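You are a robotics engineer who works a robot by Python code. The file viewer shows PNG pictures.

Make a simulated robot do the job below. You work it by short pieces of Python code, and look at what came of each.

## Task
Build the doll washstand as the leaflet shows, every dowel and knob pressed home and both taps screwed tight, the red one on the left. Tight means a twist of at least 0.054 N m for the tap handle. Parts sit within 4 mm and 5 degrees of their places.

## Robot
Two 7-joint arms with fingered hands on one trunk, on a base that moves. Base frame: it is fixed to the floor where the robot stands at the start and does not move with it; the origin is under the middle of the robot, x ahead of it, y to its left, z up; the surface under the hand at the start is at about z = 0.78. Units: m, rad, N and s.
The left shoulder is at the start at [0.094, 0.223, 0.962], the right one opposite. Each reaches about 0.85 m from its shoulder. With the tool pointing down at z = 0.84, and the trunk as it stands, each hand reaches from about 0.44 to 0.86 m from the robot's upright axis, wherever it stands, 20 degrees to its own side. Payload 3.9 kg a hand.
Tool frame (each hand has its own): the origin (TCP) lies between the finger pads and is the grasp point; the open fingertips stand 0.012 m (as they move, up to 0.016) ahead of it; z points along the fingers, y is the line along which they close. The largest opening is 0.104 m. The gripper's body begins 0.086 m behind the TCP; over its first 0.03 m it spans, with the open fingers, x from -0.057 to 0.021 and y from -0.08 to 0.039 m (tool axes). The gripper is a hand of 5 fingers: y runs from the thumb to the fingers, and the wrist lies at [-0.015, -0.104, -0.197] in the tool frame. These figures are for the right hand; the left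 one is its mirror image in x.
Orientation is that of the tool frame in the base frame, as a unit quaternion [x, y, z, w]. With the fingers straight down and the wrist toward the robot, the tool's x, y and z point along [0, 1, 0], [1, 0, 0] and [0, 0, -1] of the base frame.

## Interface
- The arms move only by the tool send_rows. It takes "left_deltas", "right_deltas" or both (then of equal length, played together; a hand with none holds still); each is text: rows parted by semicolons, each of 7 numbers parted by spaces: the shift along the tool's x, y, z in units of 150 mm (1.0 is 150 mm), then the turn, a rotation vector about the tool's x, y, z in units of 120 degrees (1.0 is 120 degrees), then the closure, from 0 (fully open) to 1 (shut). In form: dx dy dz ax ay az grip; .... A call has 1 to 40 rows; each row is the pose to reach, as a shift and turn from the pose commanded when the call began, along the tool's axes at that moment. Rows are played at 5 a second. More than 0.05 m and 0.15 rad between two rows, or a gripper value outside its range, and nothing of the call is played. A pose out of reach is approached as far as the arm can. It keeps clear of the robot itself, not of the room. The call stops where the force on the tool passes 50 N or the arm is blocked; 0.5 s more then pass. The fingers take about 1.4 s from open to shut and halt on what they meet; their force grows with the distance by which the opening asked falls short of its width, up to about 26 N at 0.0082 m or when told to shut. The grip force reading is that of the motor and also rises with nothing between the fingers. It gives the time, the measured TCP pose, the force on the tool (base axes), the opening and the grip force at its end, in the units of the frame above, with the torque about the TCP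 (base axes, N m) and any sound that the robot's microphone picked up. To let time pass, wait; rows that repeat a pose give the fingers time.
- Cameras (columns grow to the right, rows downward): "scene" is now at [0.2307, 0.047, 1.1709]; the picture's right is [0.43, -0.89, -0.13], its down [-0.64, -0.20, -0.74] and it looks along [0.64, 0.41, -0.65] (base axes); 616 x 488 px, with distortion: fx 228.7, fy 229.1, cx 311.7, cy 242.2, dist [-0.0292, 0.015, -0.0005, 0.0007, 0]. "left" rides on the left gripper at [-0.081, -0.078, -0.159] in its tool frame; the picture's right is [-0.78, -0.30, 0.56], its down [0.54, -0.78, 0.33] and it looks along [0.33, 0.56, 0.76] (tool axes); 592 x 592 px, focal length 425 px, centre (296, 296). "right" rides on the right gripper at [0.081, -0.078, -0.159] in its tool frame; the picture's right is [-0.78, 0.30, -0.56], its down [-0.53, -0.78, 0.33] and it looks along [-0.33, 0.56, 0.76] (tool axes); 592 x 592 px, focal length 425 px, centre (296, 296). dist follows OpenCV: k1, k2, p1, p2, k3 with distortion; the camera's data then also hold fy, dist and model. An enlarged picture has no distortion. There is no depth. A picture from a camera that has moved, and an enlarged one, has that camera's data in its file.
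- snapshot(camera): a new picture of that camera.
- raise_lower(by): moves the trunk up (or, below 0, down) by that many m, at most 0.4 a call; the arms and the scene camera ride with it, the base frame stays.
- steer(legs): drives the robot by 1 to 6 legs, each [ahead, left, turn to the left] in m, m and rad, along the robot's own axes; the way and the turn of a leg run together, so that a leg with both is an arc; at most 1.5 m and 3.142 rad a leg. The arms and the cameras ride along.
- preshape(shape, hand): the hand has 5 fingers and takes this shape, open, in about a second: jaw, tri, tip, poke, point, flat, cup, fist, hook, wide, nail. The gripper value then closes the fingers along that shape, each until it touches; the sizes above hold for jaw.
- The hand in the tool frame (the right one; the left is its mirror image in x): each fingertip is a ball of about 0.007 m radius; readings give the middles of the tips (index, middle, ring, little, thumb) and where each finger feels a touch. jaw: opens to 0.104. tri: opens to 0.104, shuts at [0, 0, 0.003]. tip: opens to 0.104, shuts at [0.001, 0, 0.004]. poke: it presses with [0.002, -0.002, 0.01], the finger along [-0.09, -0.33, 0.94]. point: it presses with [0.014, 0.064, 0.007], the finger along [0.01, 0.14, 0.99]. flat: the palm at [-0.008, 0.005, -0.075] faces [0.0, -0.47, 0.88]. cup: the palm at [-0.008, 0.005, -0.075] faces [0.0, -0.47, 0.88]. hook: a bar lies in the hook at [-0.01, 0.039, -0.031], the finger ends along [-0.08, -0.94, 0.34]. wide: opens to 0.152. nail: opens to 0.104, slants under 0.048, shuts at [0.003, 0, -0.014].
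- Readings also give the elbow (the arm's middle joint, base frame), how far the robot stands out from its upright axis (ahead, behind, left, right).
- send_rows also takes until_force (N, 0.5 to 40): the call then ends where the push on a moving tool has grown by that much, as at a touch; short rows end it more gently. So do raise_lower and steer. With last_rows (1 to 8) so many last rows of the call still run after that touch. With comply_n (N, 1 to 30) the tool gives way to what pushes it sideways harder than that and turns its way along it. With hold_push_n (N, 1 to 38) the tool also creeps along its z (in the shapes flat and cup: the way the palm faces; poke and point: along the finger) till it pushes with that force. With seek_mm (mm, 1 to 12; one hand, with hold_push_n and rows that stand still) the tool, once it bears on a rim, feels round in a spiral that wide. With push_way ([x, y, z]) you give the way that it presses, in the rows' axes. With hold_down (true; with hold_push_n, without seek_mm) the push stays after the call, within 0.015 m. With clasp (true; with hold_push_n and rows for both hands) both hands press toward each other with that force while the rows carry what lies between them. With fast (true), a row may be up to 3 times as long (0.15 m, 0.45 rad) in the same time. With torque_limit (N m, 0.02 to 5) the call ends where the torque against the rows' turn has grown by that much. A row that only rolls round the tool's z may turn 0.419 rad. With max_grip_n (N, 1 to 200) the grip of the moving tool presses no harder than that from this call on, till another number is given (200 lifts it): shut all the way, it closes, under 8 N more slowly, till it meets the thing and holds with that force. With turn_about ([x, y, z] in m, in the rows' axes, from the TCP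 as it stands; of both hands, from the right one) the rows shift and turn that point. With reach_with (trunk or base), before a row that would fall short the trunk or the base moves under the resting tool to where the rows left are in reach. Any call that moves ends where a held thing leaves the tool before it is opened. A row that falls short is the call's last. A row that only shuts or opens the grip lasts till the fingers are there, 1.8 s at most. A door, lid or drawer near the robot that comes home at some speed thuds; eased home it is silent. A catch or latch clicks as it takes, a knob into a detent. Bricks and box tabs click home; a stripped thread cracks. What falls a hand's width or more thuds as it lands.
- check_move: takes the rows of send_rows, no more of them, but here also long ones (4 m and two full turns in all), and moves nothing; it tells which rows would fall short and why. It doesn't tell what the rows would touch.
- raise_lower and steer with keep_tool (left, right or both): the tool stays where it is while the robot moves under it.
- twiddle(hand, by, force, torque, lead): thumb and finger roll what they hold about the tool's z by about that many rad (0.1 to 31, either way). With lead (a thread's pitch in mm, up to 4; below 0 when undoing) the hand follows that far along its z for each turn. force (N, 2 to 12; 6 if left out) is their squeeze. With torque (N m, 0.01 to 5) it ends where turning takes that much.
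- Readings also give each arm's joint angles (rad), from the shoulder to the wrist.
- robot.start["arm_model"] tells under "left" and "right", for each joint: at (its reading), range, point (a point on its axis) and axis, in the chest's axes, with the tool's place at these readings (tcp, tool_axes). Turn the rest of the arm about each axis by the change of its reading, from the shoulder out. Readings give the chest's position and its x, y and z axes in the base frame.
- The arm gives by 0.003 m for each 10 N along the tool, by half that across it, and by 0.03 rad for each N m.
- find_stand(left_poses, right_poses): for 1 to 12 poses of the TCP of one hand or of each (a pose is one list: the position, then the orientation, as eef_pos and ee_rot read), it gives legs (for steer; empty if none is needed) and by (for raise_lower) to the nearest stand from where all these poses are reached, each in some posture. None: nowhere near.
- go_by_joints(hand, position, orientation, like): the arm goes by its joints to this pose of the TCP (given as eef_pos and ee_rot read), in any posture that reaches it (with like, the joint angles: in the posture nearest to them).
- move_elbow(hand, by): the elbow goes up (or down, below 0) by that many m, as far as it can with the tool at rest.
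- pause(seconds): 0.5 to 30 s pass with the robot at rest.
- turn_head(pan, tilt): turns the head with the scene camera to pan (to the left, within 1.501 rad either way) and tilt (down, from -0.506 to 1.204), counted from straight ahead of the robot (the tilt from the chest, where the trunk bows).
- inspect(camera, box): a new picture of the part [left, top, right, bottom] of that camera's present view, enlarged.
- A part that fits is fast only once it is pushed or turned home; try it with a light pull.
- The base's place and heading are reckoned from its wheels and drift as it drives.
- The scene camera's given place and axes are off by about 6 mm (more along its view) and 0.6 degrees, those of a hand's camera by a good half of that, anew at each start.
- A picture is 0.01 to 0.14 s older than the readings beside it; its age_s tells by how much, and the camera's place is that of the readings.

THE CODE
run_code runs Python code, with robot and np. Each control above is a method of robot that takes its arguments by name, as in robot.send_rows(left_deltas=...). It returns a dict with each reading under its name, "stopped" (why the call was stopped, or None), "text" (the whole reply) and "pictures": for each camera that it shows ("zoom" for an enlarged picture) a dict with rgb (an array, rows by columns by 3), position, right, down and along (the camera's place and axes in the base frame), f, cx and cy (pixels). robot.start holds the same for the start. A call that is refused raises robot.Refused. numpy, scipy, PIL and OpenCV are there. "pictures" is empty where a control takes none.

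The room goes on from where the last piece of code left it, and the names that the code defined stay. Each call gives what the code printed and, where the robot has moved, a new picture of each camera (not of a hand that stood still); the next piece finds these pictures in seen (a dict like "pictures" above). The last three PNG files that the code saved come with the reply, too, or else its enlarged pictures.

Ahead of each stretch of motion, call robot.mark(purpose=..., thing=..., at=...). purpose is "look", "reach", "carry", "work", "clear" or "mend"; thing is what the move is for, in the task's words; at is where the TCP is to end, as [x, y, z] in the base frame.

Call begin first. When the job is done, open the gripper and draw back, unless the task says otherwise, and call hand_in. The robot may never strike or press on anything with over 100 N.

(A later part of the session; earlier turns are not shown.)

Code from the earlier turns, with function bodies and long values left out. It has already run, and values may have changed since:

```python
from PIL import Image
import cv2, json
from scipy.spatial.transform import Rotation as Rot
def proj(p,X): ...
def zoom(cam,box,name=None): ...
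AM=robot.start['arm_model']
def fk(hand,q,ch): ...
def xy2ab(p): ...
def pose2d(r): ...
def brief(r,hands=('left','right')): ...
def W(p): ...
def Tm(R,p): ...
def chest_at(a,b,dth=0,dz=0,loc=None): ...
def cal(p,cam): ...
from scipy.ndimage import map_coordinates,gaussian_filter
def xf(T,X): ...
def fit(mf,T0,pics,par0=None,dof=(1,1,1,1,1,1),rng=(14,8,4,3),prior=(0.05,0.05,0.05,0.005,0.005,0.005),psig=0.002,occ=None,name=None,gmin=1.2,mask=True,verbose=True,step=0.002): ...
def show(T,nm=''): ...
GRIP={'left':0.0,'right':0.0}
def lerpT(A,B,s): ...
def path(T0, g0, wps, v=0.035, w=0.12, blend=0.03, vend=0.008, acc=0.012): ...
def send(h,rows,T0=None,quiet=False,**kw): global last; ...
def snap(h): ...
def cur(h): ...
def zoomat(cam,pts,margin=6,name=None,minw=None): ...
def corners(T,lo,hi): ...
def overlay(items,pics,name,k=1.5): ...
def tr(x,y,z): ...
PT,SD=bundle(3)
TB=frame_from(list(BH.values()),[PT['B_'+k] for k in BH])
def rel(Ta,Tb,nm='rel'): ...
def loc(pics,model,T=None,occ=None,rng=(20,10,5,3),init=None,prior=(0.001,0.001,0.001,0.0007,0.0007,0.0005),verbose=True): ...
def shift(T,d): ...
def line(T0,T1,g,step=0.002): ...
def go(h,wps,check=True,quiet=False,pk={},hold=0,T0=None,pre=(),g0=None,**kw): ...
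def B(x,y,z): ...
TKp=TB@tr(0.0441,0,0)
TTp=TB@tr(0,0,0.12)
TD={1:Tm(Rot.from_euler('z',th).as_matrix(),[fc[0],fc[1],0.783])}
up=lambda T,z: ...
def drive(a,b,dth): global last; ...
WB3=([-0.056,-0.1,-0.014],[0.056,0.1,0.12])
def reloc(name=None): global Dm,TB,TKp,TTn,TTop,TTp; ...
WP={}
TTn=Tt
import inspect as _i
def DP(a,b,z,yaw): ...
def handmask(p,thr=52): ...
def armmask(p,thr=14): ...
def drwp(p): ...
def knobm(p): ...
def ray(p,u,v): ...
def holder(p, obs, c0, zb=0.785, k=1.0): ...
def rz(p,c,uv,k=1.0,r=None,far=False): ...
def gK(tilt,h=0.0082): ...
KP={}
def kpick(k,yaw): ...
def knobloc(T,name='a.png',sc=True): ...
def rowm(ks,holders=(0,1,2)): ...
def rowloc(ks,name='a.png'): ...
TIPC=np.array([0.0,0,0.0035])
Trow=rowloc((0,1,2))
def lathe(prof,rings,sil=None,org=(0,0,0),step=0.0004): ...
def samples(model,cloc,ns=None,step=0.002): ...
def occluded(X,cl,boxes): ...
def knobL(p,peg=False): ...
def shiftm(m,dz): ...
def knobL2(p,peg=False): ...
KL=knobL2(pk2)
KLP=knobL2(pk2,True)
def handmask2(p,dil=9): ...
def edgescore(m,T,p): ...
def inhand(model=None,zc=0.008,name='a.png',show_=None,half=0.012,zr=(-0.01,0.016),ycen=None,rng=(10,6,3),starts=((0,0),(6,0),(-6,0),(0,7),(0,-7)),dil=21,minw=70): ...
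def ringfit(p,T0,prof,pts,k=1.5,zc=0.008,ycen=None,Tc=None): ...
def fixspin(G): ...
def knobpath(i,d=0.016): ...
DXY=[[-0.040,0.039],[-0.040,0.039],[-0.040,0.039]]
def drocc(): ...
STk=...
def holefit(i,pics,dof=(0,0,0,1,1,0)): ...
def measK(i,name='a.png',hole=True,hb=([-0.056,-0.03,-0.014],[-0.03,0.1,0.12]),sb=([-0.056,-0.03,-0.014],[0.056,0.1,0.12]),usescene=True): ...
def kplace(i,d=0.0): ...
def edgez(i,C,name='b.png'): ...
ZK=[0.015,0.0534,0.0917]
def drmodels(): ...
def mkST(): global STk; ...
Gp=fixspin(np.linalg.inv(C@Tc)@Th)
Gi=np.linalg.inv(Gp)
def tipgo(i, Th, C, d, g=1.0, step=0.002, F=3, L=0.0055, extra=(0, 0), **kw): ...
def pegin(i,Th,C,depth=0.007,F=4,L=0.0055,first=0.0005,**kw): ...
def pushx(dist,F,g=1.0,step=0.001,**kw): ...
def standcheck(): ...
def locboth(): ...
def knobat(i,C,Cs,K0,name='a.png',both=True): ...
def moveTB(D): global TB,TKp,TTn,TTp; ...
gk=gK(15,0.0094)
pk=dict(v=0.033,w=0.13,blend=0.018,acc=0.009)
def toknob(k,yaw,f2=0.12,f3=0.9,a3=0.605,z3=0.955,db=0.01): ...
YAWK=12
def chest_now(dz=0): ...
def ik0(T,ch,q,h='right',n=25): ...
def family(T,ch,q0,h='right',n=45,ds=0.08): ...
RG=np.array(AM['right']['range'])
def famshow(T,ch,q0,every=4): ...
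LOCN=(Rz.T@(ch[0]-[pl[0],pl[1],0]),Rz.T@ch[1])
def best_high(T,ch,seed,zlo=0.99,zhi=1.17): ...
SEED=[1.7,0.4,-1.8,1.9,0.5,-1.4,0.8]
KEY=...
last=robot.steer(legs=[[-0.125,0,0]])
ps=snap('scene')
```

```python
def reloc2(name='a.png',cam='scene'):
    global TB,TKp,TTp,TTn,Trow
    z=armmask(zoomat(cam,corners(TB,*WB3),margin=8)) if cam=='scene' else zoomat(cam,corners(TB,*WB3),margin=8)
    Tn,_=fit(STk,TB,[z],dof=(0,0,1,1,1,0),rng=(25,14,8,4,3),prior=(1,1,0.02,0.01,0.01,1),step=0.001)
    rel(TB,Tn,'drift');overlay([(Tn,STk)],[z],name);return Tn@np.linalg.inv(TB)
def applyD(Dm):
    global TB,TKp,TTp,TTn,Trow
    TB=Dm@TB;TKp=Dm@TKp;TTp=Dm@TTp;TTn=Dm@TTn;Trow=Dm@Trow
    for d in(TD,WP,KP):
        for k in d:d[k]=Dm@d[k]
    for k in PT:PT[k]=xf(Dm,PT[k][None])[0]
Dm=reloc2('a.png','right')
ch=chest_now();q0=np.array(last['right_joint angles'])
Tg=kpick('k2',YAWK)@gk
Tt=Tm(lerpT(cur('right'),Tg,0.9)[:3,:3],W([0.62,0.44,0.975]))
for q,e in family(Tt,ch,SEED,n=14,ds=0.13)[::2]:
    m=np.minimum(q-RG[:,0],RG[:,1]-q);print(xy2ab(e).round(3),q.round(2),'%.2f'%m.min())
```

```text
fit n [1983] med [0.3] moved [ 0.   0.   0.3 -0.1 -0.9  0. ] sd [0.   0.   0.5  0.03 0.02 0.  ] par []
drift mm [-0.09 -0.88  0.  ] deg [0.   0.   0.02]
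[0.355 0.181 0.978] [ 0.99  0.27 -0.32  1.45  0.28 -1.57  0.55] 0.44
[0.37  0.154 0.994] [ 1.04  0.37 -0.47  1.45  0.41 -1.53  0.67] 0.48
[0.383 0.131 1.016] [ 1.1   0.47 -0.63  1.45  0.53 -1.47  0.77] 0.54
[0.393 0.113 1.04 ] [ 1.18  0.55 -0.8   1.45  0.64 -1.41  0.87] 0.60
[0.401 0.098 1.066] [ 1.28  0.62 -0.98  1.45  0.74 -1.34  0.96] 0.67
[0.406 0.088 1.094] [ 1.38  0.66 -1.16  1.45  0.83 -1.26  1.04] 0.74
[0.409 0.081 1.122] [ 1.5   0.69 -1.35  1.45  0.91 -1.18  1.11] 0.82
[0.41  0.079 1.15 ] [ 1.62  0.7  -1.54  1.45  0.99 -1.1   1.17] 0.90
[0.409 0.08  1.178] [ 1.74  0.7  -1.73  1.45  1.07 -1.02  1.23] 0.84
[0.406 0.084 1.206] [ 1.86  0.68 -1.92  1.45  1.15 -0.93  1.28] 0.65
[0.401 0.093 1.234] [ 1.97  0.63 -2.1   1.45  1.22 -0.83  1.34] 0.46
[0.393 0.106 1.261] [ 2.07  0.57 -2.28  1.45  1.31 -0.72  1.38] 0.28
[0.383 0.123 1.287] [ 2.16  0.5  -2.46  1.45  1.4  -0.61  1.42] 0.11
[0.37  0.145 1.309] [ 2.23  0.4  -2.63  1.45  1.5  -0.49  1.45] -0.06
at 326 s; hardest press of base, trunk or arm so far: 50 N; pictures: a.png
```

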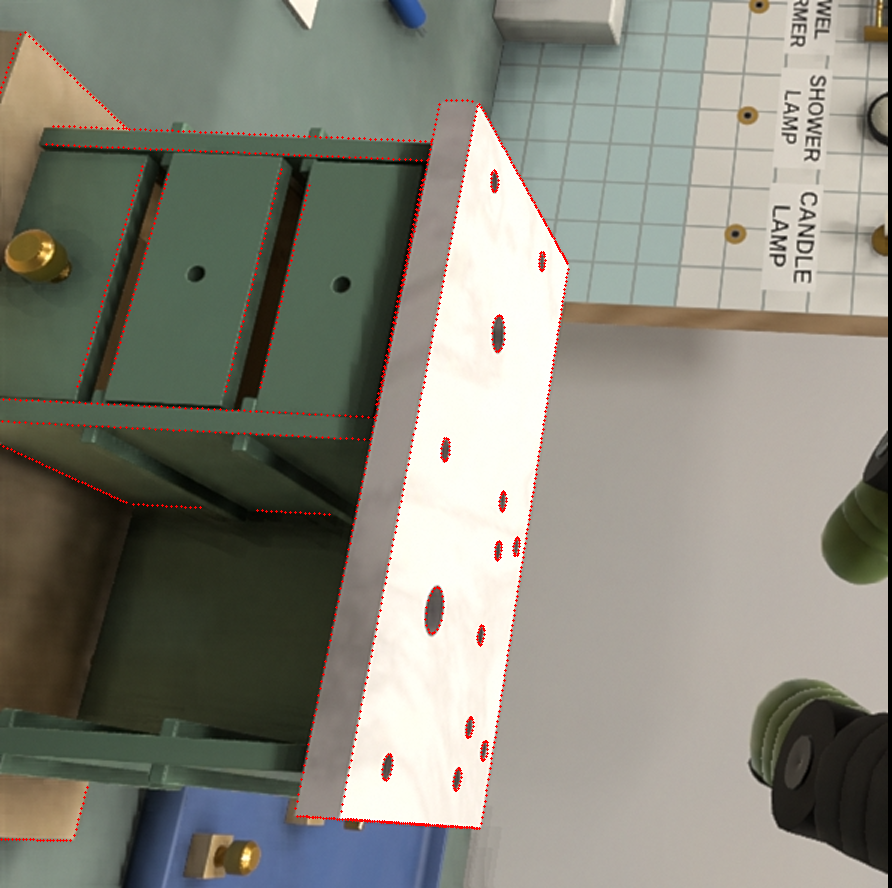

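```python
applyD(Dm)
z=zoomat('right',corners(TB,[-0.045,0.0,0.0],[-0.035,0.08,0.11]));zw=zoomat('right',corners(TB,*WB3))
(zw,z),C=loc([zw,z],STk,rng=(6,4,3))
for i in(1,2): print(holefit(i,[z],dof=(0,0,0,0,1,1)),DXY[i])
qt=ik0(Tt,ch,[1.62,0.7,-1.54,1.45,0.99,-1.1,1.17])[0]
for s in np.linspace(0,1,11):
    t,R,p,a=fk('right',q0+(qt-q0)*s,ch);print('tcp',xy2ab(t).round(3),'elbow',xy2ab(p[3]).round(3),'wrist',xy2ab(p[5]).round(3),'cam',xy2ab(t+R@[0.081,-0.078,-0.159]).round(3))
```

```text
fit n [1386, 692] med [0.28, 0.57] moved [ 2.7 -0.8 -0.1  1.3  0.4 -0.4] sd [0.23 0.36 0.43 0.07 0.03 0.03] par []
hole 1 [-39.62  39.51  52.77]
[-0.0396  0.0395  0.0528] [np.float64(-0.039621992858331956), np.float64(0.03932096384360084)]
hole 2 [-39.54  38.45  91.13]
[-0.0395  0.0384  0.0911] [np.float64(-0.03953822373111543), np.float64(0.03784621404290278)]
tcp [0.345 0.475 1.027] elbow [0.237 0.225 0.882] wrist [0.163 0.389 1.125] cam [0.153 0.445 1.035]
tcp [0.348 0.511 1.016] elbow [0.27  0.218 0.901] wrist [0.175 0.41  1.115] cam [0.16  0.465 1.025]
tcp [0.357 0.538 0.997] elbow [0.301 0.21  0.923] wrist [0.194 0.428 1.105] cam [0.171 0.482 1.015]
tcp [0.372 0.553 0.975] elbow [0.328 0.2   0.949] wrist [0.219 0.442 1.095] cam [0.189 0.495 1.007]
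tcp [0.396 0.557 0.953] elbow [0.352 0.189 0.976] wrist [0.251 0.452 1.088] cam [0.215 0.505 1.002]
tcp [0.425 0.552 0.935] elbow [0.372 0.175 1.005] wrist [0.289 0.456 1.085] cam [0.248 0.512 1.004]
tcp [0.46  0.538 0.924] elbow [0.388 0.159 1.036] wrist [0.333 0.453 1.087] cam [0.288 0.516 1.013]
tcp [0.498 0.519 0.922] elbow [0.4   0.142 1.066] wrist [0.379 0.443 1.096] cam [0.337 0.517 1.031]
tcp [0.538 0.495 0.93 ] elbow [0.407 0.122 1.096] wrist [0.427 0.424 1.111] cam [0.393 0.511 1.058]
tcp [0.579 0.469 0.947] elbow [0.411 0.101 1.124] wrist [0.474 0.398 1.132] cam [0.454 0.495 1.094]
tcp [0.62  0.44  0.975] elbow [0.41  0.079 1.15 ] wrist [0.518 0.362 1.158] cam [0.517 0.467 1.138]
at 326 s; hardest press of base, trunk or arm so far: 50 N; pictures: 1315_zoom.png, 1317_zoom.png
```

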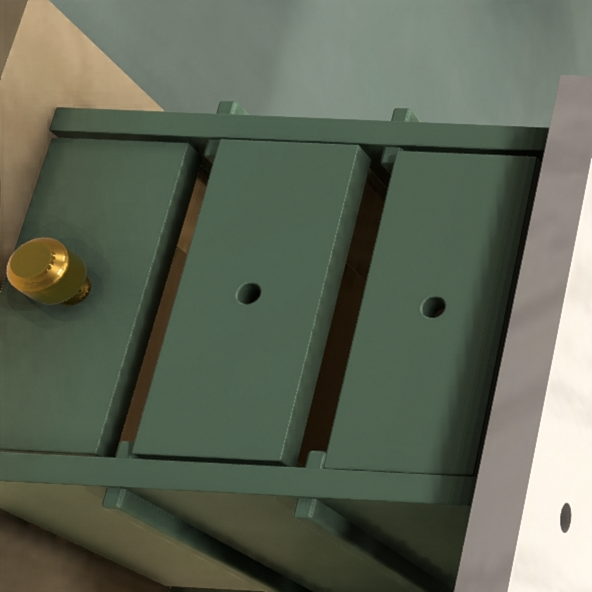

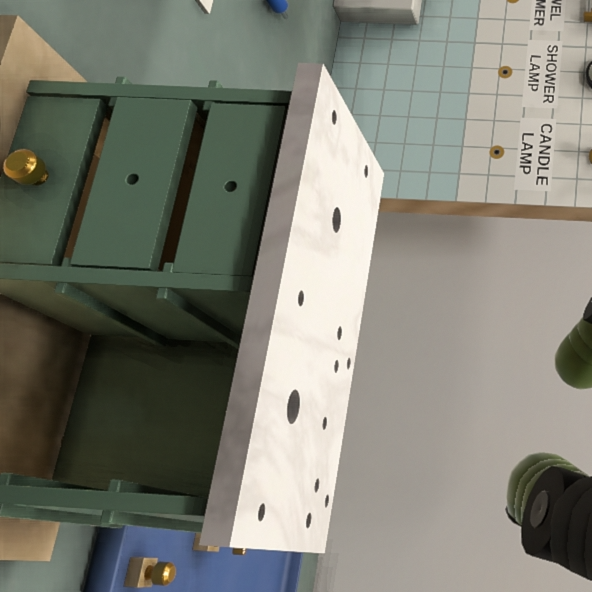

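```python
for i in(1,2):
    h=holefit(i,[z],dof=(0,0,0,0,1,1))
    for nm,dz in(('top',0.0149),('bottom',-0.015)):
        m=dict(lines=[((0,-0.03,0),(0,0.03,0))]);T,_=fit(m,TB@tr(DXY[i][0],DXY[i][1],h[2]+dz),[z],dof=(0,0,0,0,0,1),rng=(4,3),step=0.001,verbose=False,mask=False);print(i,nm,((xf(np.linalg.inv(TB),T[None,:3,3])[0][2]-h[2])*1000).round(2))
Tt=Tm(lerpT(cur('right'),Tg,0.45)[:3,:3],W([0.50,0.47,1.05]))
fam=[(q,e) for q,e in family(Tt,ch,SEED,n=14,ds=0.1)];qt=min(fam,key=lambda x:abs(x[1][2]-1.14))[0];print(qt.round(2))
for s in np.linspace(0,1,9):
    t,R,p,a=fk('right',q0+(qt-q0)*s,ch);print('tcp',xy2ab(t).round(3),'elbow',xy2ab(p[3]).round(3),'wrist',xy2ab(p[5]).round(3),'cam',xy2ab(t+R@[0.081,-0.078,-0.159]).round(3))
print(xy2ab(snap('scene')['position']))
```

```text
hole 1 [-39.62  39.51  52.77]
1 top 15.03
1 bottom -14.9
hole 2 [-39.54  38.45  91.13]
2 top 14.67
2 bottom -14.96
[ 1.59  0.6  -1.36  1.93  0.61 -1.56  0.93]
tcp [0.345 0.475 1.027] elbow [0.237 0.225 0.882] wrist [0.163 0.389 1.125] cam [0.153 0.445 1.035]
tcp [0.349 0.501 1.029] elbow [0.276 0.22  0.905] wrist [0.173 0.401 1.125] cam [0.159 0.459 1.036]
tcp [0.357 0.519 1.028] elbow [0.31  0.212 0.933] wrist [0.187 0.412 1.125] cam [0.168 0.47  1.038]
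tcp [0.37  0.529 1.024] elbow [0.341 0.202 0.965] wrist [0.205 0.42  1.128] cam [0.183 0.479 1.042]
tcp [0.39  0.531 1.021] elbow [0.366 0.19  1.   ] wrist [0.228 0.425 1.133] cam [0.203 0.486 1.05 ]
tcp [0.415 0.525 1.02 ] elbow [0.386 0.174 1.036] wrist [0.255 0.427 1.142] cam [0.228 0.492 1.062]
tcp [0.443 0.512 1.025] elbow [0.4   0.156 1.073] wrist [0.285 0.424 1.157] cam [0.257 0.495 1.082]
tcp [0.472 0.493 1.034] elbow [0.409 0.136 1.11 ] wrist [0.316 0.417 1.176] cam [0.292 0.495 1.108]
tcp [0.5  0.47 1.05] elbow [0.412 0.113 1.144] wrist [0.348 0.404 1.2  ] cam [0.329 0.491 1.141]
[0.0517 0.3335 1.3692]
at 326 s; hardest press of base, trunk or arm so far: 50 N; pictures: none, as the robot has not moved
```

```python
last=robot.go_by_joints(hand='right',position=[float(x) for x in Tt[:3,3]],orientation=[float(x) for x in Rot.from_matrix(Tt[:3,:3]).as_quat()],like=[float(x) for x in qt])
brief(last,['right']);print(xy2ab(last['right_elbow']))
def elbowsim(rows,h='right',verbose=True):
    # minimum-norm tracking with a mild push away from joint limits
    ch=chest_now();q=np.array(last[h+'_joint angles']);rg=np.array(AM[h]['range']);out=[]
    for T,g in rows:
        q,p,J=ik0(T,ch,q,h);m=np.minimum(q-rg[:,0],rg[:,1]-q);out.append((p[3][2],m.min(),m.argmin()+1))
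    if verbose: print('elbow z',' '.join('%.2f'%o[0] for o in out[::2]+out[-1:]),'| least margin %.2f j%d'%min((o[1],o[2]) for o in out))
    return min(o[0] for o in out),min(o[1] for o in out)
Tg=kpick('k2',YAWK)@gk;T0=cur('right')
wps=[(Tm(lerpT(T0,Tg,0.85)[:3,:3],W([0.635,0.435,0.95])),0.77),(shift(Tg,[0.003,0,0.06]),0.77,0.028),(up(Tg,0.009),0.77,0.016)]
_=elbowsim(path(T0,0.77,wps,**pk))
```

```text
t 328.3 stopped: None base [-0.1241, 0.277, 0.781]
right pos [0.369, 0.5784, 1.0508] ab [0.5006 0.4691 1.0508] q [0.297, 0.926, 0.091, 0.213] F [0.0, 0.0, -0.5] M [0.01, 0.0, 0.02] open 0.0193 gf 0.0 j [1.58, 0.602, -1.346, 1.93, 0.609, -1.569, 0.922]
  > hardest press of base, trunk or arm so far: 50 N
  > stops so far: 1
[0.4138 0.1101 1.1398]
elbow z 1.14 1.12 1.10 1.08 1.06 1.05 1.03 1.03 | least margin 0.46 j6
at 328 s; hardest press of base, trunk or arm so far: 50 N; pictures: scene, right
```

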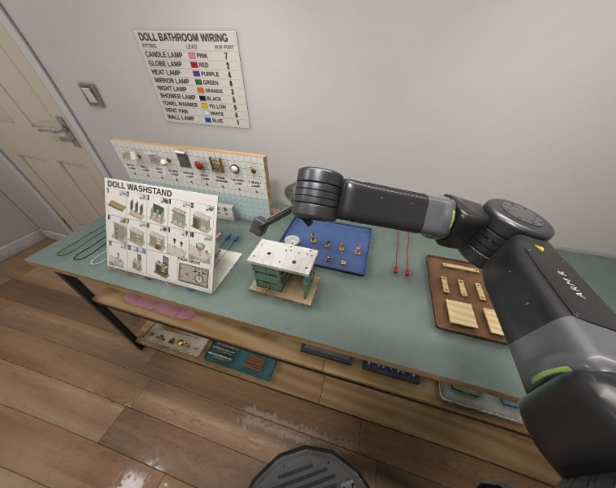

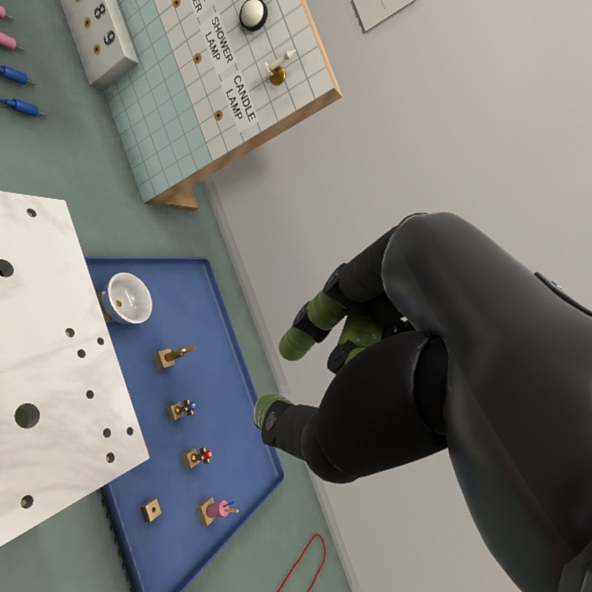

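```python
_go0=go
def go(h,wps,pk={},T0=None,pre=(),**kw):
    Ts=cur(h) if T0 is None else T0;pre=list(pre);A,g=(pre[-1] if pre else (Ts,GRIP[h]))
    M=cur(h)@np.linalg.inv(Ts);ez,mg=elbowsim([(M@T,x) for T,x in pre+path(A,g,wps,**pk)],h)
    assert ez>0.96 and mg>kw.pop('minmargin',0.22),'elbow or joint margin too small'
    r=_go0(h,wps,pk=pk,T0=T0,pre=pre,**kw);print('elbow',xy2ab(r[h+'_elbow']));return r
robot.mark(purpose='reach',thing='second knob',at=list(map(float,Tg[:3,3])))
r=go('right',wps,pk=pk);print(r['right_fingertips'])
Trow=rowloc((1,2));KP['k2']=Trow@tr(0,0.055,0);D=rel(kpick('k2',YAWK),cur('right'));print('ball mid in knob frame',(xf(D,TIPC[None])[0]*1000).round(2))
```

```text
elbow z 1.14 1.12 1.10 1.08 1.06 1.05 1.03 1.03 | least margin 0.46 j6
t 331.5 stopped: None base [-0.1241, 0.277, 0.781]
right pos [0.5088, 0.5678, 0.8137] ab [0.6335 0.4243 0.8137] q [0.528, 0.839, 0.071, -0.11] F [0.1, -0.8, 0.3] M [0.02, 0.03, 0.02] open 0.0251 gf 0.0 j [1.133, 0.653, -1.215, 1.272, 0.75, -0.932, 1.147]
  > right joints allow a turn about the tool's z of: [1.396, -0.524]
  > hardest press of base, trunk or arm so far: 50 N
  > stops so far: 1
   rows 14 err mm [ 1.   0.8 -0.8] mrad [-4.  2.  0.]
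elbow [0.3869 0.0828 1.0288]
[[-0.0001, 0.0188, 0.0047], [-0.0086, -0.0044, -0.0473], [-0.0256, -0.0063, -0.0567], [-0.0354, -0.0085, -0.0626], [0.0004, -0.0202, 0.0032]]
fit n [0, 141, 150] med [None, 0.56, 0.5] moved [ 0.   0.  -4.  -0.5  0.3 -1.1] sd [0.   0.   0.56 0.06 0.01 0.08] par []
 ab [0.6314 0.3707 0.7922] rpy [ 0.    0.   -0.95]
rel mm [ 0.67  1.34 21.45] deg [ 179.78  -15.13 -179.78]
ball mid in knob frame [-0.24  1.35 18.07]
at 332 s; hardest press of base, trunk or arm so far: 50 N; pictures: scene, right, a.png
```

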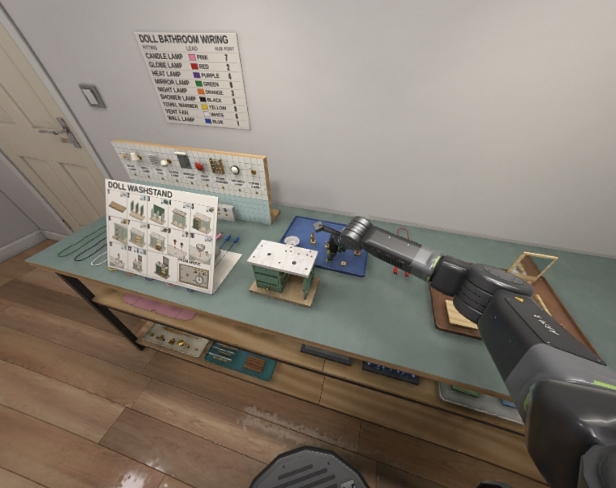

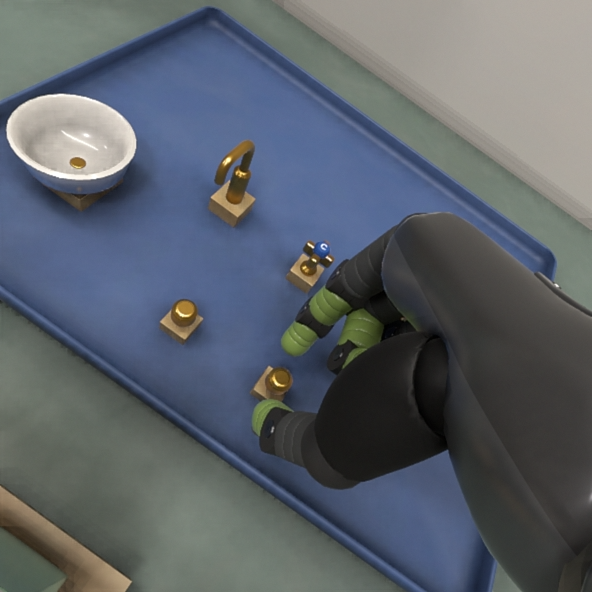

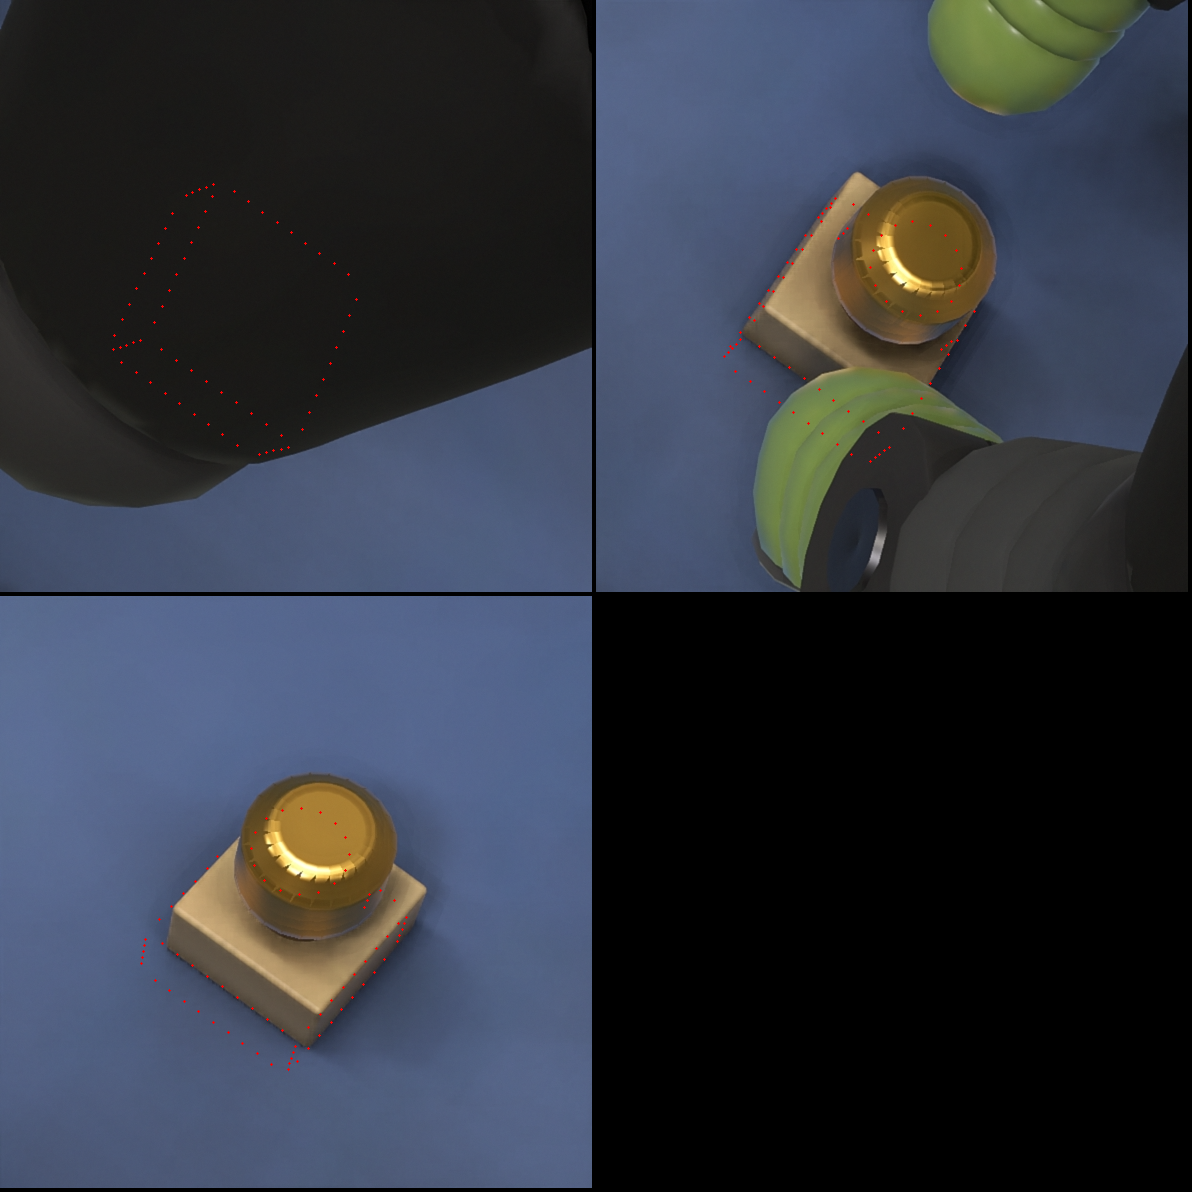

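```python
V10={k:cal(zoom('right',b),'right') for k,b in dict(basin=[0,80,145,225],spout=[185,130,285,230],tapC=[262,215,362,315]).items()}
def escore(m,T,pics,sig=1.5,step=0.001):
    tot=[]
    for p in pics:
        if '_im' not in p: p['_im']=[gaussian_filter(p['rgb'][...,c].astype(np.float32),sig) for c in range(3)];p['_mk']=handmask(p)
        cl=xf(np.linalg.inv(T),np.array(p['position'])[None])[0]
        if p.get('_for') is not m:
            X,Tn,_=samples(m,cl,step=step);ok=~occluded(X,cl,m.get('boxes',[])+m.get('occ',[]))&(np.abs(X[:,2])<5);p['_S']=(X[ok],Tn[ok]);p['_for']=m
        X,Tn=p['_S'];uv=proj(p,xf(T,X));t=proj(p,xf(T,X+Tn*1e-4))-uv;t/=np.linalg.norm(t,axis=1,keepdims=True)+1e-12;n=np.c_[-t[:,1],t[:,0]]*1.5
        H_,W_=p['_mk'].shape;ins=(uv[:,0]>2)&(uv[:,0]<W_-3)&(uv[:,1]>2)&(uv[:,1]<H_-3);uv=uv[ins];n=n[ins]
        if not len(uv): continue
        g=np.linalg.norm([map_coordinates(im,(uv+n).T[::-1],order=1,mode='nearest')-map_coordinates(im,(uv-n).T[::-1],order=1,mode='nearest') for im in p['_im']],axis=0)
        tot.append(np.minimum(g,20)[~p['_mk'][uv[:,1].astype(int),uv[:,0].astype(int)]])
    return np.concatenate(tot).sum()
def coarse(m,T,pics,r=0.005,ds=0.0004,sig=2.5):
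    g=np.arange(-r,r+1e-9,ds);best=max(((escore(m,T@tr(x,y,0),pics,sig),x,y) for x in g for y in g));print('coarse',np.round(np.array(best[1:])*1000,1));return T@tr(best[1],best[2],0)
def rowloc(ks,name='a.png',vis=None):
    vis=vis or ks
    zz=[zoomat('right',xf(Trow@tr(0,0.055*i,0),np.array([[x,y,z] for x in(-0.012,0.012) for y in(-0.012,0.012) for z in(-0.008,0.016)])),minw=100) for i in vis]
    m=rowm(ks,vis);T=coarse(m,Trow,zz)
    T,_=fit(m,T,zz,dof=(0,0,len(vis)>1,1,1,len(vis)>1),rng=(8,5,3),step=0.0005);show(T)
    overlay([(T,m)],zz,name,k=1.4);return T
Trow[2,3]=0.7926
Trow=rowloc((1,2));KP['k2']=Trow@tr(0,0.055,0);D=rel(kpick('k2',YAWK),cur('right'));print('ball mid in knob frame',(xf(D,TIPC[None])[0]*1000).round(2))
```

```text
coarse [2.6 0.2]
fit n [186, 214] med [0.51, 0.79] moved [ 0.   0.  -1.5  0.1 -0.2 -0.3] sd [0.   0.   0.62 0.06 0.01 0.08] par []
 ab [0.634  0.3706 0.7923] rpy [ 0.    0.   -1.03]
rel mm [ 0.09 -1.34 21.35] deg [ 179.78  -15.13 -179.7 ]
ball mid in knob frame [-0.83 -1.34 17.97]
at 332 s; hardest press of base, trunk or arm so far: 50 N; pictures: a.png
```

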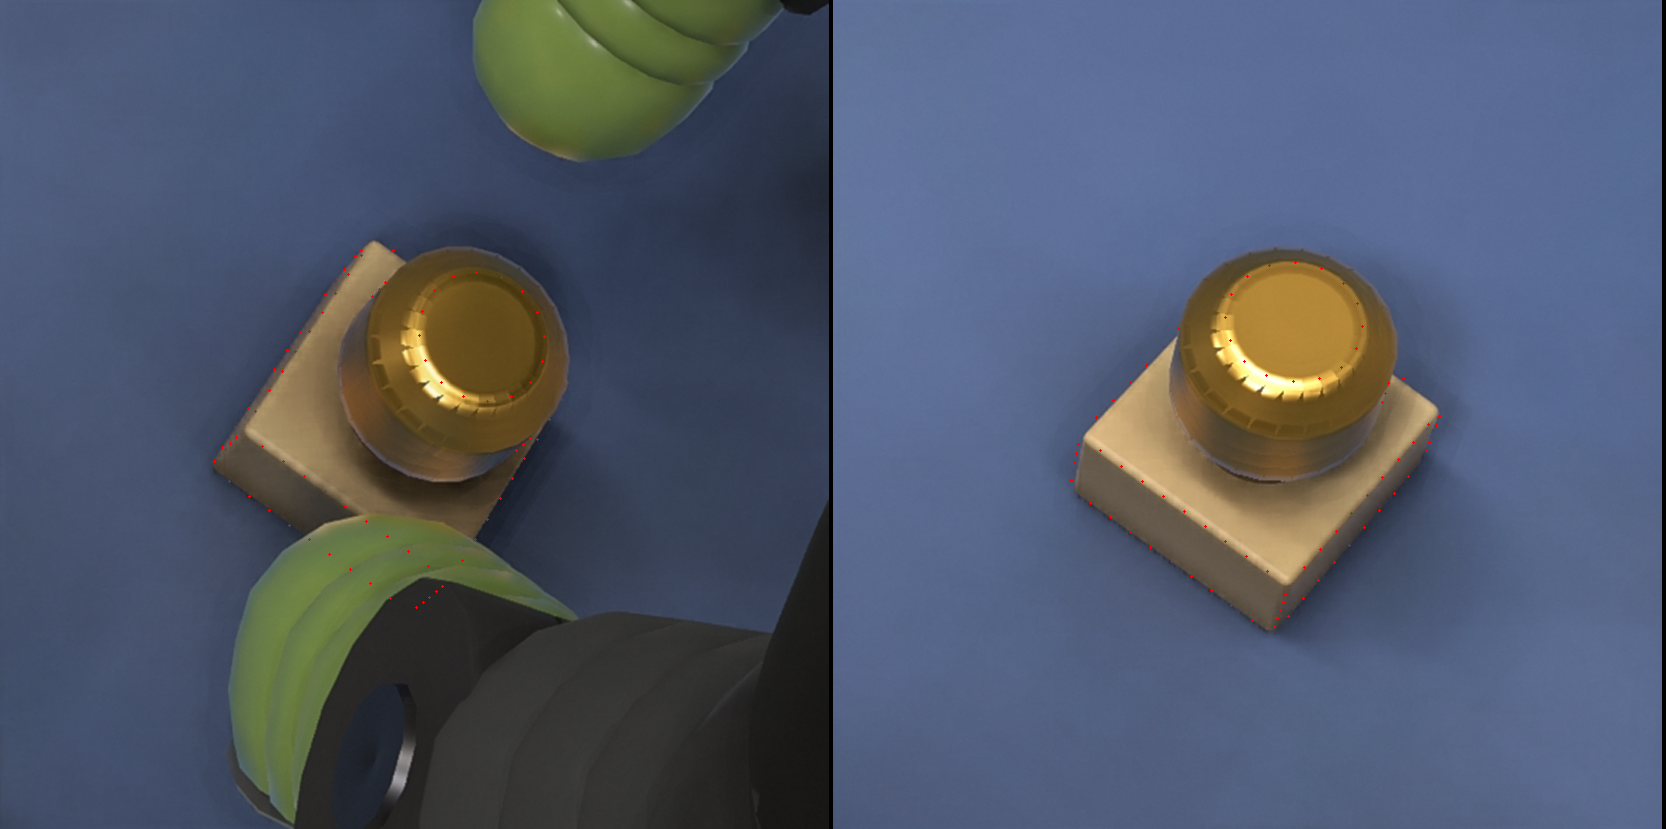

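```python
def pinchknob(k,yaw,idx,vis):
    global Trow,Gp,Gi
    Tg=kpick(k,yaw)@tr(0,-0.0008,0)@gk;T0=cur('right');Tg=Tm(T0[:3,:3],xf(Tg,TIPC[None])[0]-T0[:3,:3]@TIPC)
    T1=Tm(Tg[:3,:3],[Tg[0,3],Tg[1,3],T0[2,3]-0.003])
    r=send('right',[(T1,0.8)]+line(T1,Tg,0.8,0.003),T0,until_force=3,max_grip_n=8)
    Trow=rowloc(vis,name='b.png');KP[k]=Trow@tr(0,0.055*idx,0);K=kpick(k,yaw);T0=cur('right');e=xf(np.linalg.inv(K)@T0,TIPC[None])[0];print('ball mid',(e*1000).round(2))
    c=np.array([0,-0.0008,0.0094])-e;assert np.abs(c).max()<0.002
    T1=K@tr(*c)@np.linalg.inv(K)@T0
    r=send('right',[(T1,0.84),(T1,1.0),(T1,1.0)],T0,max_grip_n=8);print(r['right_fingertips'])
    Gp=np.linalg.inv(cur('right'))@K;Gi=np.linalg.inv(Gp)
pinchknob('k2',YAWK,1,(1,2))
Tc=cur('right');Tk=Tc@Gp
z1=zoomat('right',xf(Tk,np.array([[x,y,z] for x in(-0.012,0.012) for y in(-0.012,0.012) for z in(-0.01,0.016)])),minw=70);overlay([(Tk,KL)],[z1],'a.png')
```

```text
t 332.6 stopped: None base [-0.1241, 0.277, 0.781]
right pos [0.5083, 0.5675, 0.8051] ab [0.6329 0.4241 0.8051] q [0.529, 0.838, 0.071, -0.111] F [0.9, 0.2, 0.1] M [-0.03, 0.02, -0.01] open 0.0189 gf 0.1 j [1.122, 0.646, -1.215, 1.255, 0.744, -0.916, 1.145]
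  > right joints allow a turn about the tool's z of: [1.396, -0.524]
  > hardest press of base, trunk or arm so far: 50 N
  > stops so far: 1
coarse [-1.8 -0.6]
fit n [197, 213] med [0.57, 0.68] moved [ 0.   0.   1.8 -0.1  0.1  1. ] sd [0.   0.   0.63 0.07 0.01 0.07] par []
 ab [0.6321 0.3701 0.7933] rpy [ 0.    0.   -0.93]
ball mid [-0.3  -0.86  8.78]
t 334.2 stopped: None base [-0.1241, 0.277, 0.781]
right pos [0.509, 0.5671, 0.8055] ab [0.6335 0.4235 0.8055] q [0.529, 0.838, 0.071, -0.111] F [0.6, 0.2, -0.2] M [-0.02, -0.01, -0.03] open 0.0111 gf 7.7 j [1.122, 0.648, -1.213, 1.255, 0.745, -0.915, 1.143]
  > left_mean force: [0.31, -0.27, -0.12]
  > right_mean force: [0.34, -0.02, -0.08]
  > right_touch: [[0.0017, 0.0061, 0.0027], -, -, -, [0.0012, -0.006, 0.0018]]
  > right joints allow a turn about the tool's z of: [1.396, -0.524]
  > hardest press of base, trunk or arm so far: 50 N
  > stops so far: 1
[[0.002, 0.0106, 0.0041], [-0.0088, -0.0031, -0.0538], [-0.025, -0.007, -0.0615], [-0.0363, -0.0079, -0.0678], [0.0009, -0.0112, 0.0019]]
at 334 s; hardest press of base, trunk or arm so far: 50 N; pictures: scene, right, b.png, a.png
```

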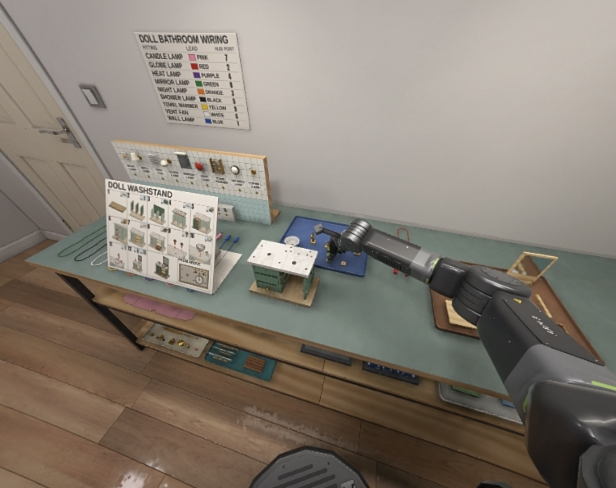

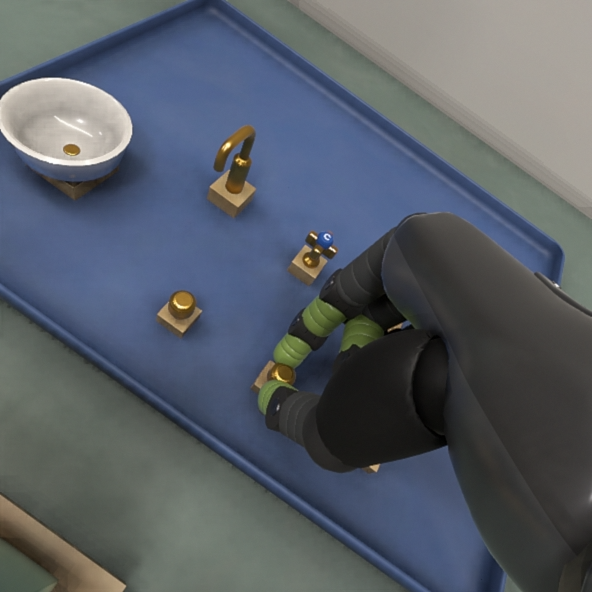

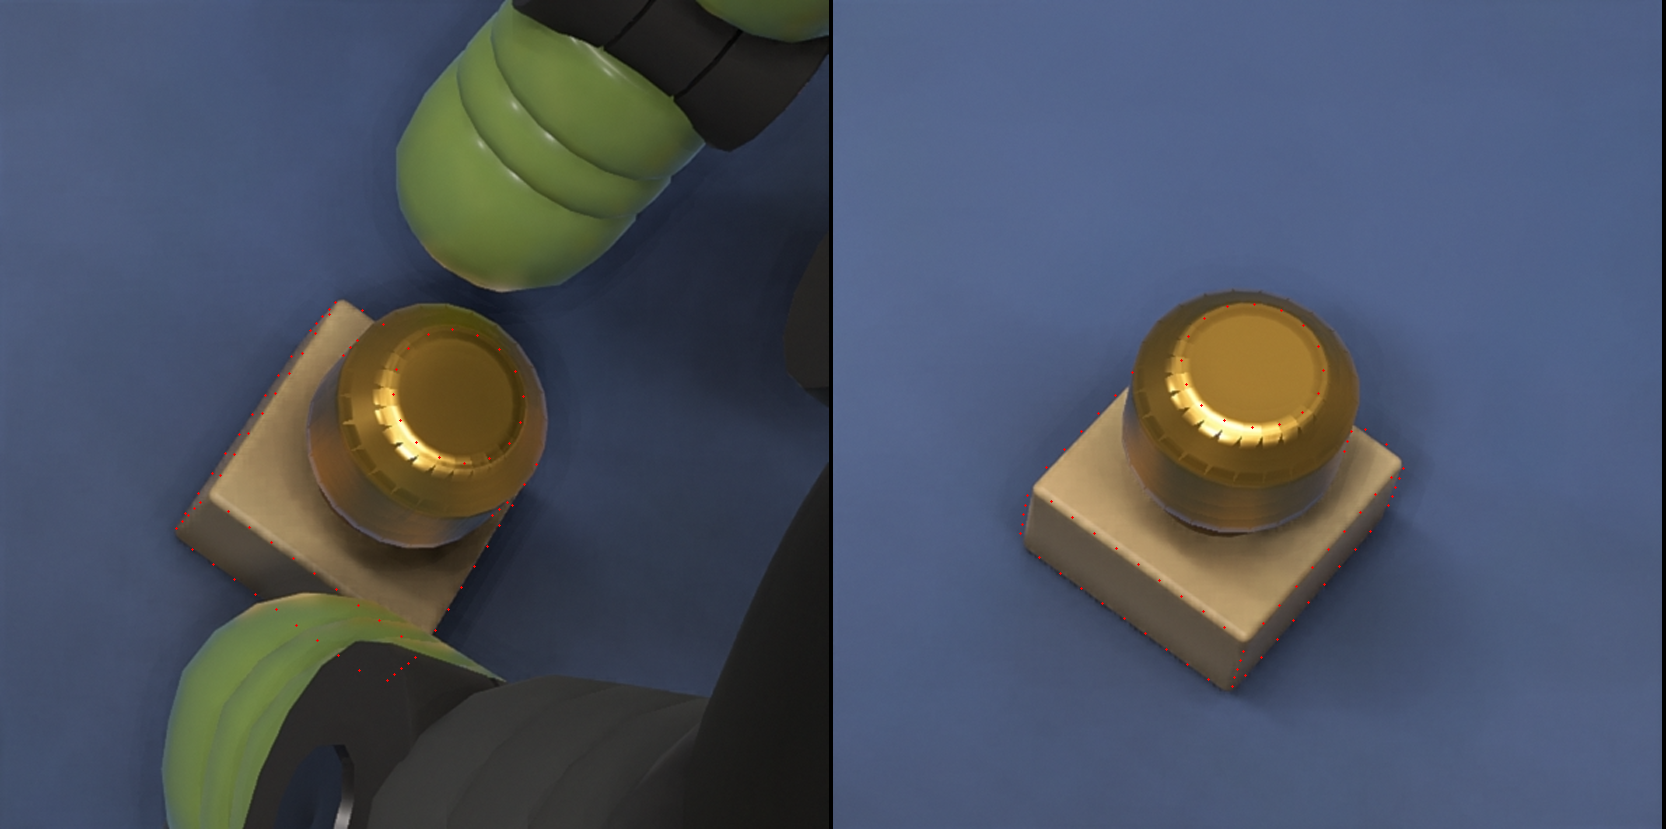

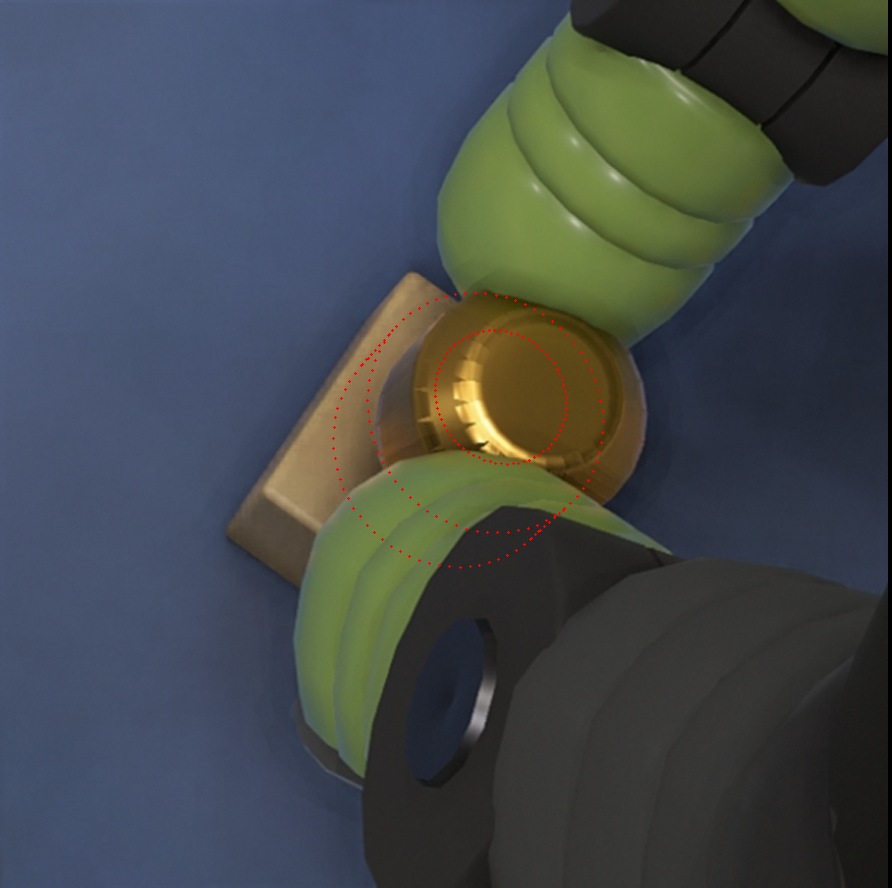

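```python
robot.mark(purpose='carry',thing='second knob',at=list(map(float,(kplace(1)@gk)[:3,3])))
T0=cur('right')
r=go('right',[(up(T0,0.008),1.0,0.004),(up(T0,0.04),1.0,0.015)],pk=dict(vend=0.003,blend=0))
print(r['right_fingertips'])
def inhand2(model=None,zc=0.008,name='a.png',show_=None,half=0.012,zr=(-0.01,0.016),ycen=0.0009,minw=70,r=0.003,dil=15):
    global Gp,Gi
    model=model or KL
    Tc=cur('right');Tk=Tc@Gp
    z1=handmask2(zoomat('right',xf(Tk,np.array([[x,y,z] for x in(-half,half) for y in(-half,half) for z in zr])),minw=minw),dil);m=shiftm(model,-zc)
    T=coarse(m,Tk@tr(0,0,zc),[z1],r=r,ds=0.0002,sig=2.0)
    T,_=fit(m,T,[z1],dof=(1,1,0,1,1,1),rng=(6,4,3),prior=(0.1,0.1,0.1,0.0003,0.0003,0.0003),gmin=0.6)
    cen=xf(np.linalg.inv(Tc),T[None,:3,3])[0]
    if ycen is not None:
        d=T[:3,3]-np.array(z1['position']);d/=np.linalg.norm(d);dy=(Tc[:3,:3].T@d)[1];T[:3,3]+=d*(ycen-cen[1])/dy;cen=xf(np.linalg.inv(Tc),T[None,:3,3])[0]
    T=T@tr(0,0,-zc);ax=Tc[:3,:3].T@T[:3,2]
    print('centre in tool',(cen*1000).round(2),'axis tilt x,y deg',np.degrees(np.arctan2(ax[:2],-ax[2])).round(1))
    if name: overlay([(T,show_ or KLP)],[z1],name,k=1.5)
    return np.linalg.inv(Tc)@T
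Gp=np.linalg.inv(tr(0,-0.0008,0)@gk);Gp=fixspin(inhand2());Gi=np.linalg.inv(Gp)
```

```text
elbow z 1.03 1.03 1.04 1.04 | least margin 1.01 j6
t 335.7 stopped: None base [-0.1241, 0.277, 0.781]
right pos [0.508, 0.568, 0.8463] ab [0.6327 0.4247 0.8463] q [0.529, 0.838, 0.071, -0.11] F [-0.3, 0.5, -0.4] M [-0.01, 0.01, 0.01] open 0.0112 gf 7.6 j [1.171, 0.674, -1.185, 1.321, 0.78, -1.004, 1.129]
  > right_touch: [[0.0013, 0.0062, 0.0033], -, -, -, [0.0014, -0.0058, 0.0024]]
  > right joints allow a turn about the tool's z of: [1.396, -1.571]
  > hardest press of base, trunk or arm so far: 50 N
  > stops so far: 1
   rows 5 err mm [-3.2  1.7  0.2] mrad [ 1.  1. -0.]
elbow [0.3858 0.0773 1.0418]
[[0.002, 0.0106, 0.0041], [-0.0083, -0.002, -0.0573], [-0.0243, -0.0039, -0.0651], [-0.0375, -0.006, -0.0705], [0.0009, -0.0112, 0.0019]]
coarse [-0.2 -0.6]
fit n [141] med [0.46] moved [19.9 10.2 -0.  -0.1  0.2 -0.1] sd [8.01 5.39 0.   0.05 0.13 0.26] par []
centre in tool [-0.62  0.9   6.09] axis tilt x,y deg [14.4 -1.2]
at 336 s; hardest press of base, trunk or arm so far: 50 N; pictures: scene, right, a.png
```

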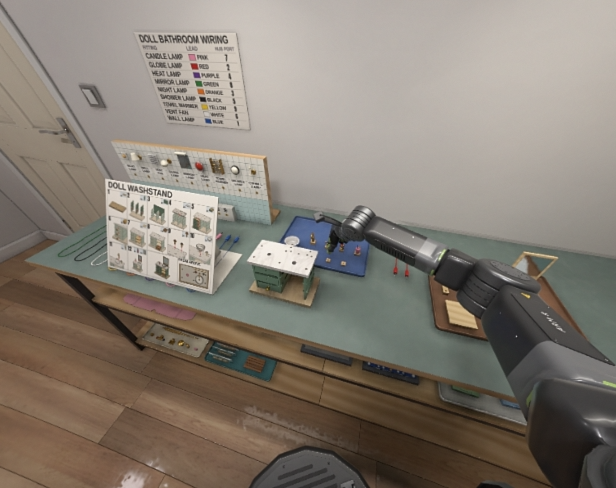

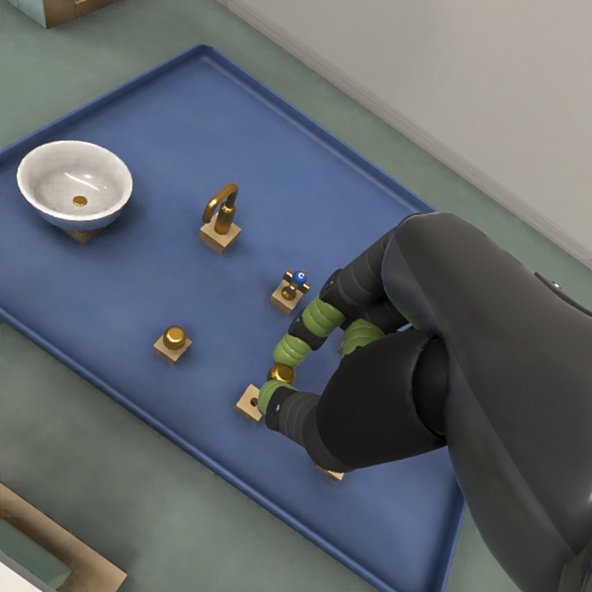

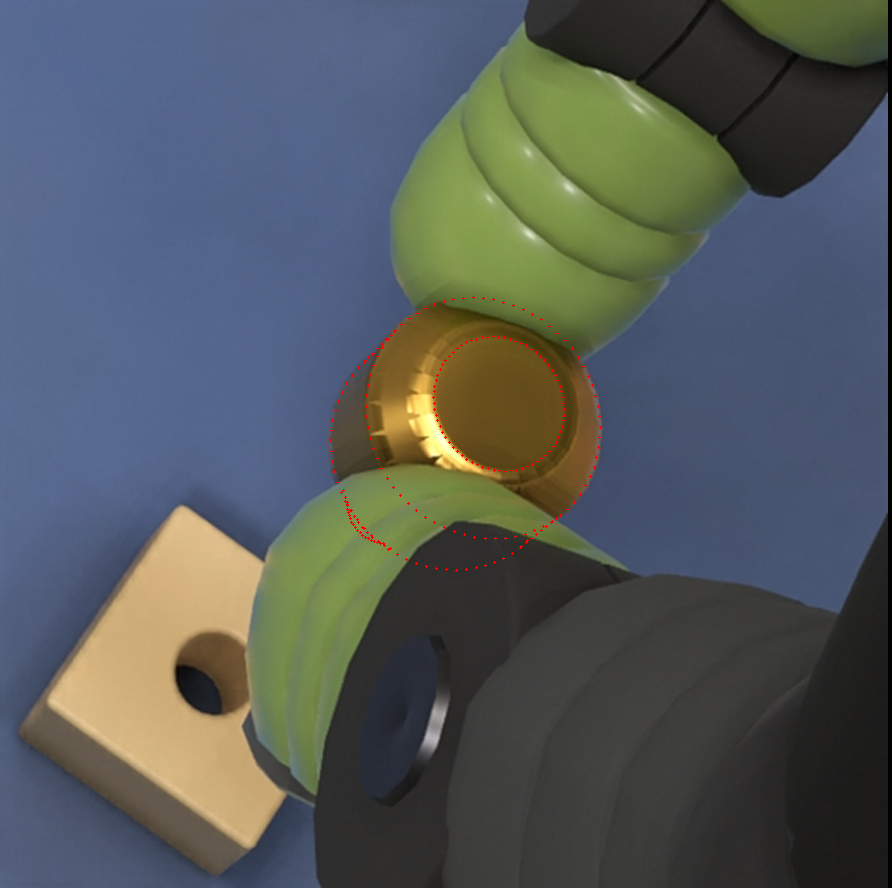

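```python
Gp=fixspin(inhand2(ycen=0.0003,name=None));Gi=np.linalg.inv(Gp)
ZK[1]=0.0532;ZK[2]=0.0915;DXY[1]=[-0.0398,0.0394];DXY[2]=[-0.0397,0.0381];mkST()
def knobpath(i,d=0.016):
    T0=cur('right');b=kplace(i,d)@Gi
    w1=Tm(lerpT(T0,b,0.12)[:3,:3],W([0.62,xy2ab(T0[:3,3])[1]+0.01,0.95]))
    w2=Tm(lerpT(T0,b,0.85)[:3,:3],B(-0.088,0.03,0.158))
    w3=shift(b,[-0.016,0,0.012])
    return T0,[(w1,1.0),(w2,1.0),(w3,1.0,0.028),(b,1.0,0.01)]
T0,wps=knobpath(1);pk=dict(v=0.032,w=0.125,blend=0.02,acc=0.008)
r=go('right',wps,pk=pk)
print(r['right_fingertips'])
Tc,C,Th=measK(1)
```

```text
coarse [0. 0.]
fit n [138] med [0.46] moved [ 4.2  0.5 -0.  -0.3 -0.5  1.2] sd [8.82 5.36 0.   0.09 0.21 0.44] par []
centre in tool [0.02 0.3  4.79] axis tilt x,y deg [14.4 -1.4]
elbow z 1.05 1.07 1.09 1.09 1.09 1.09 1.10 1.11 1.10 1.08 1.07 1.07 | least margin 0.34 j6
t 340.6 stopped: None base [-0.1241, 0.277, 0.781]
right pos [0.2642, 0.6573, 0.8518] ab [0.4186 0.5715 0.8518] q [-0.081, 0.788, 0.063, 0.607] F [-1.1, 0.2, 0.1] M [-0.03, -0.03, 0.0] open 0.0116 gf 7.5 j [1.354, 0.155, -2.033, 1.681, -0.168, -1.492, 0.604]
  > right_touch: [[0.0019, 0.0062, 0.0028], -, -, -, [0.0013, -0.0061, 0.0013]]
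  > right joints allow a turn about the tool's z of: [1.745, -2.269]
  > hardest press of base, trunk or arm so far: 50 N
  > stops so far: 1
   rows 22 err mm [ 2.7 -1.  -0.1] mrad [2. 8. 2.]
elbow [0.3738 0.2447 1.0524]
[[0.002, 0.0106, 0.0041], [-0.0083, -0.002, -0.0573], [-0.0243, -0.0039, -0.0651], [-0.0375, -0.006, -0.0705], [0.0009, -0.0112, 0.0019]]
fit n [689, 57] med [0.33, 1.22] moved [ 6.6 -2.4 -0.   2.3  0.2 -1.3] sd [0.47 1.46 0.64 0.14 0.04 0.06] par []
fit n [924] med [0.22] moved [ 1.7 -1.7  1.9  2.3  0.3  0.8] sd [0.67 0.98 0.9  0.15 0.11 0.17] par []
hole 1 [-39.98  39.08  53.2 ]
pred mm [ 1.01 -0.55 15.25] deg [-0.15  0.59  0.32]
fit n [173, 212] med [0.47, 0.68] moved [-23.8  57.8   0.    0.   -0.   -0.1] sd [4.24 4.83 0.   0.02 0.03 0.05] par []
knob mm [-0.03 -1.26 15.91] deg [-1.52  3.9   0.27]
peg tip (up,left,out) [-0.41 -1.41 10.43]
at 341 s; hardest press of base, trunk or arm so far: 50 N; pictures: scene, right, a.png
```

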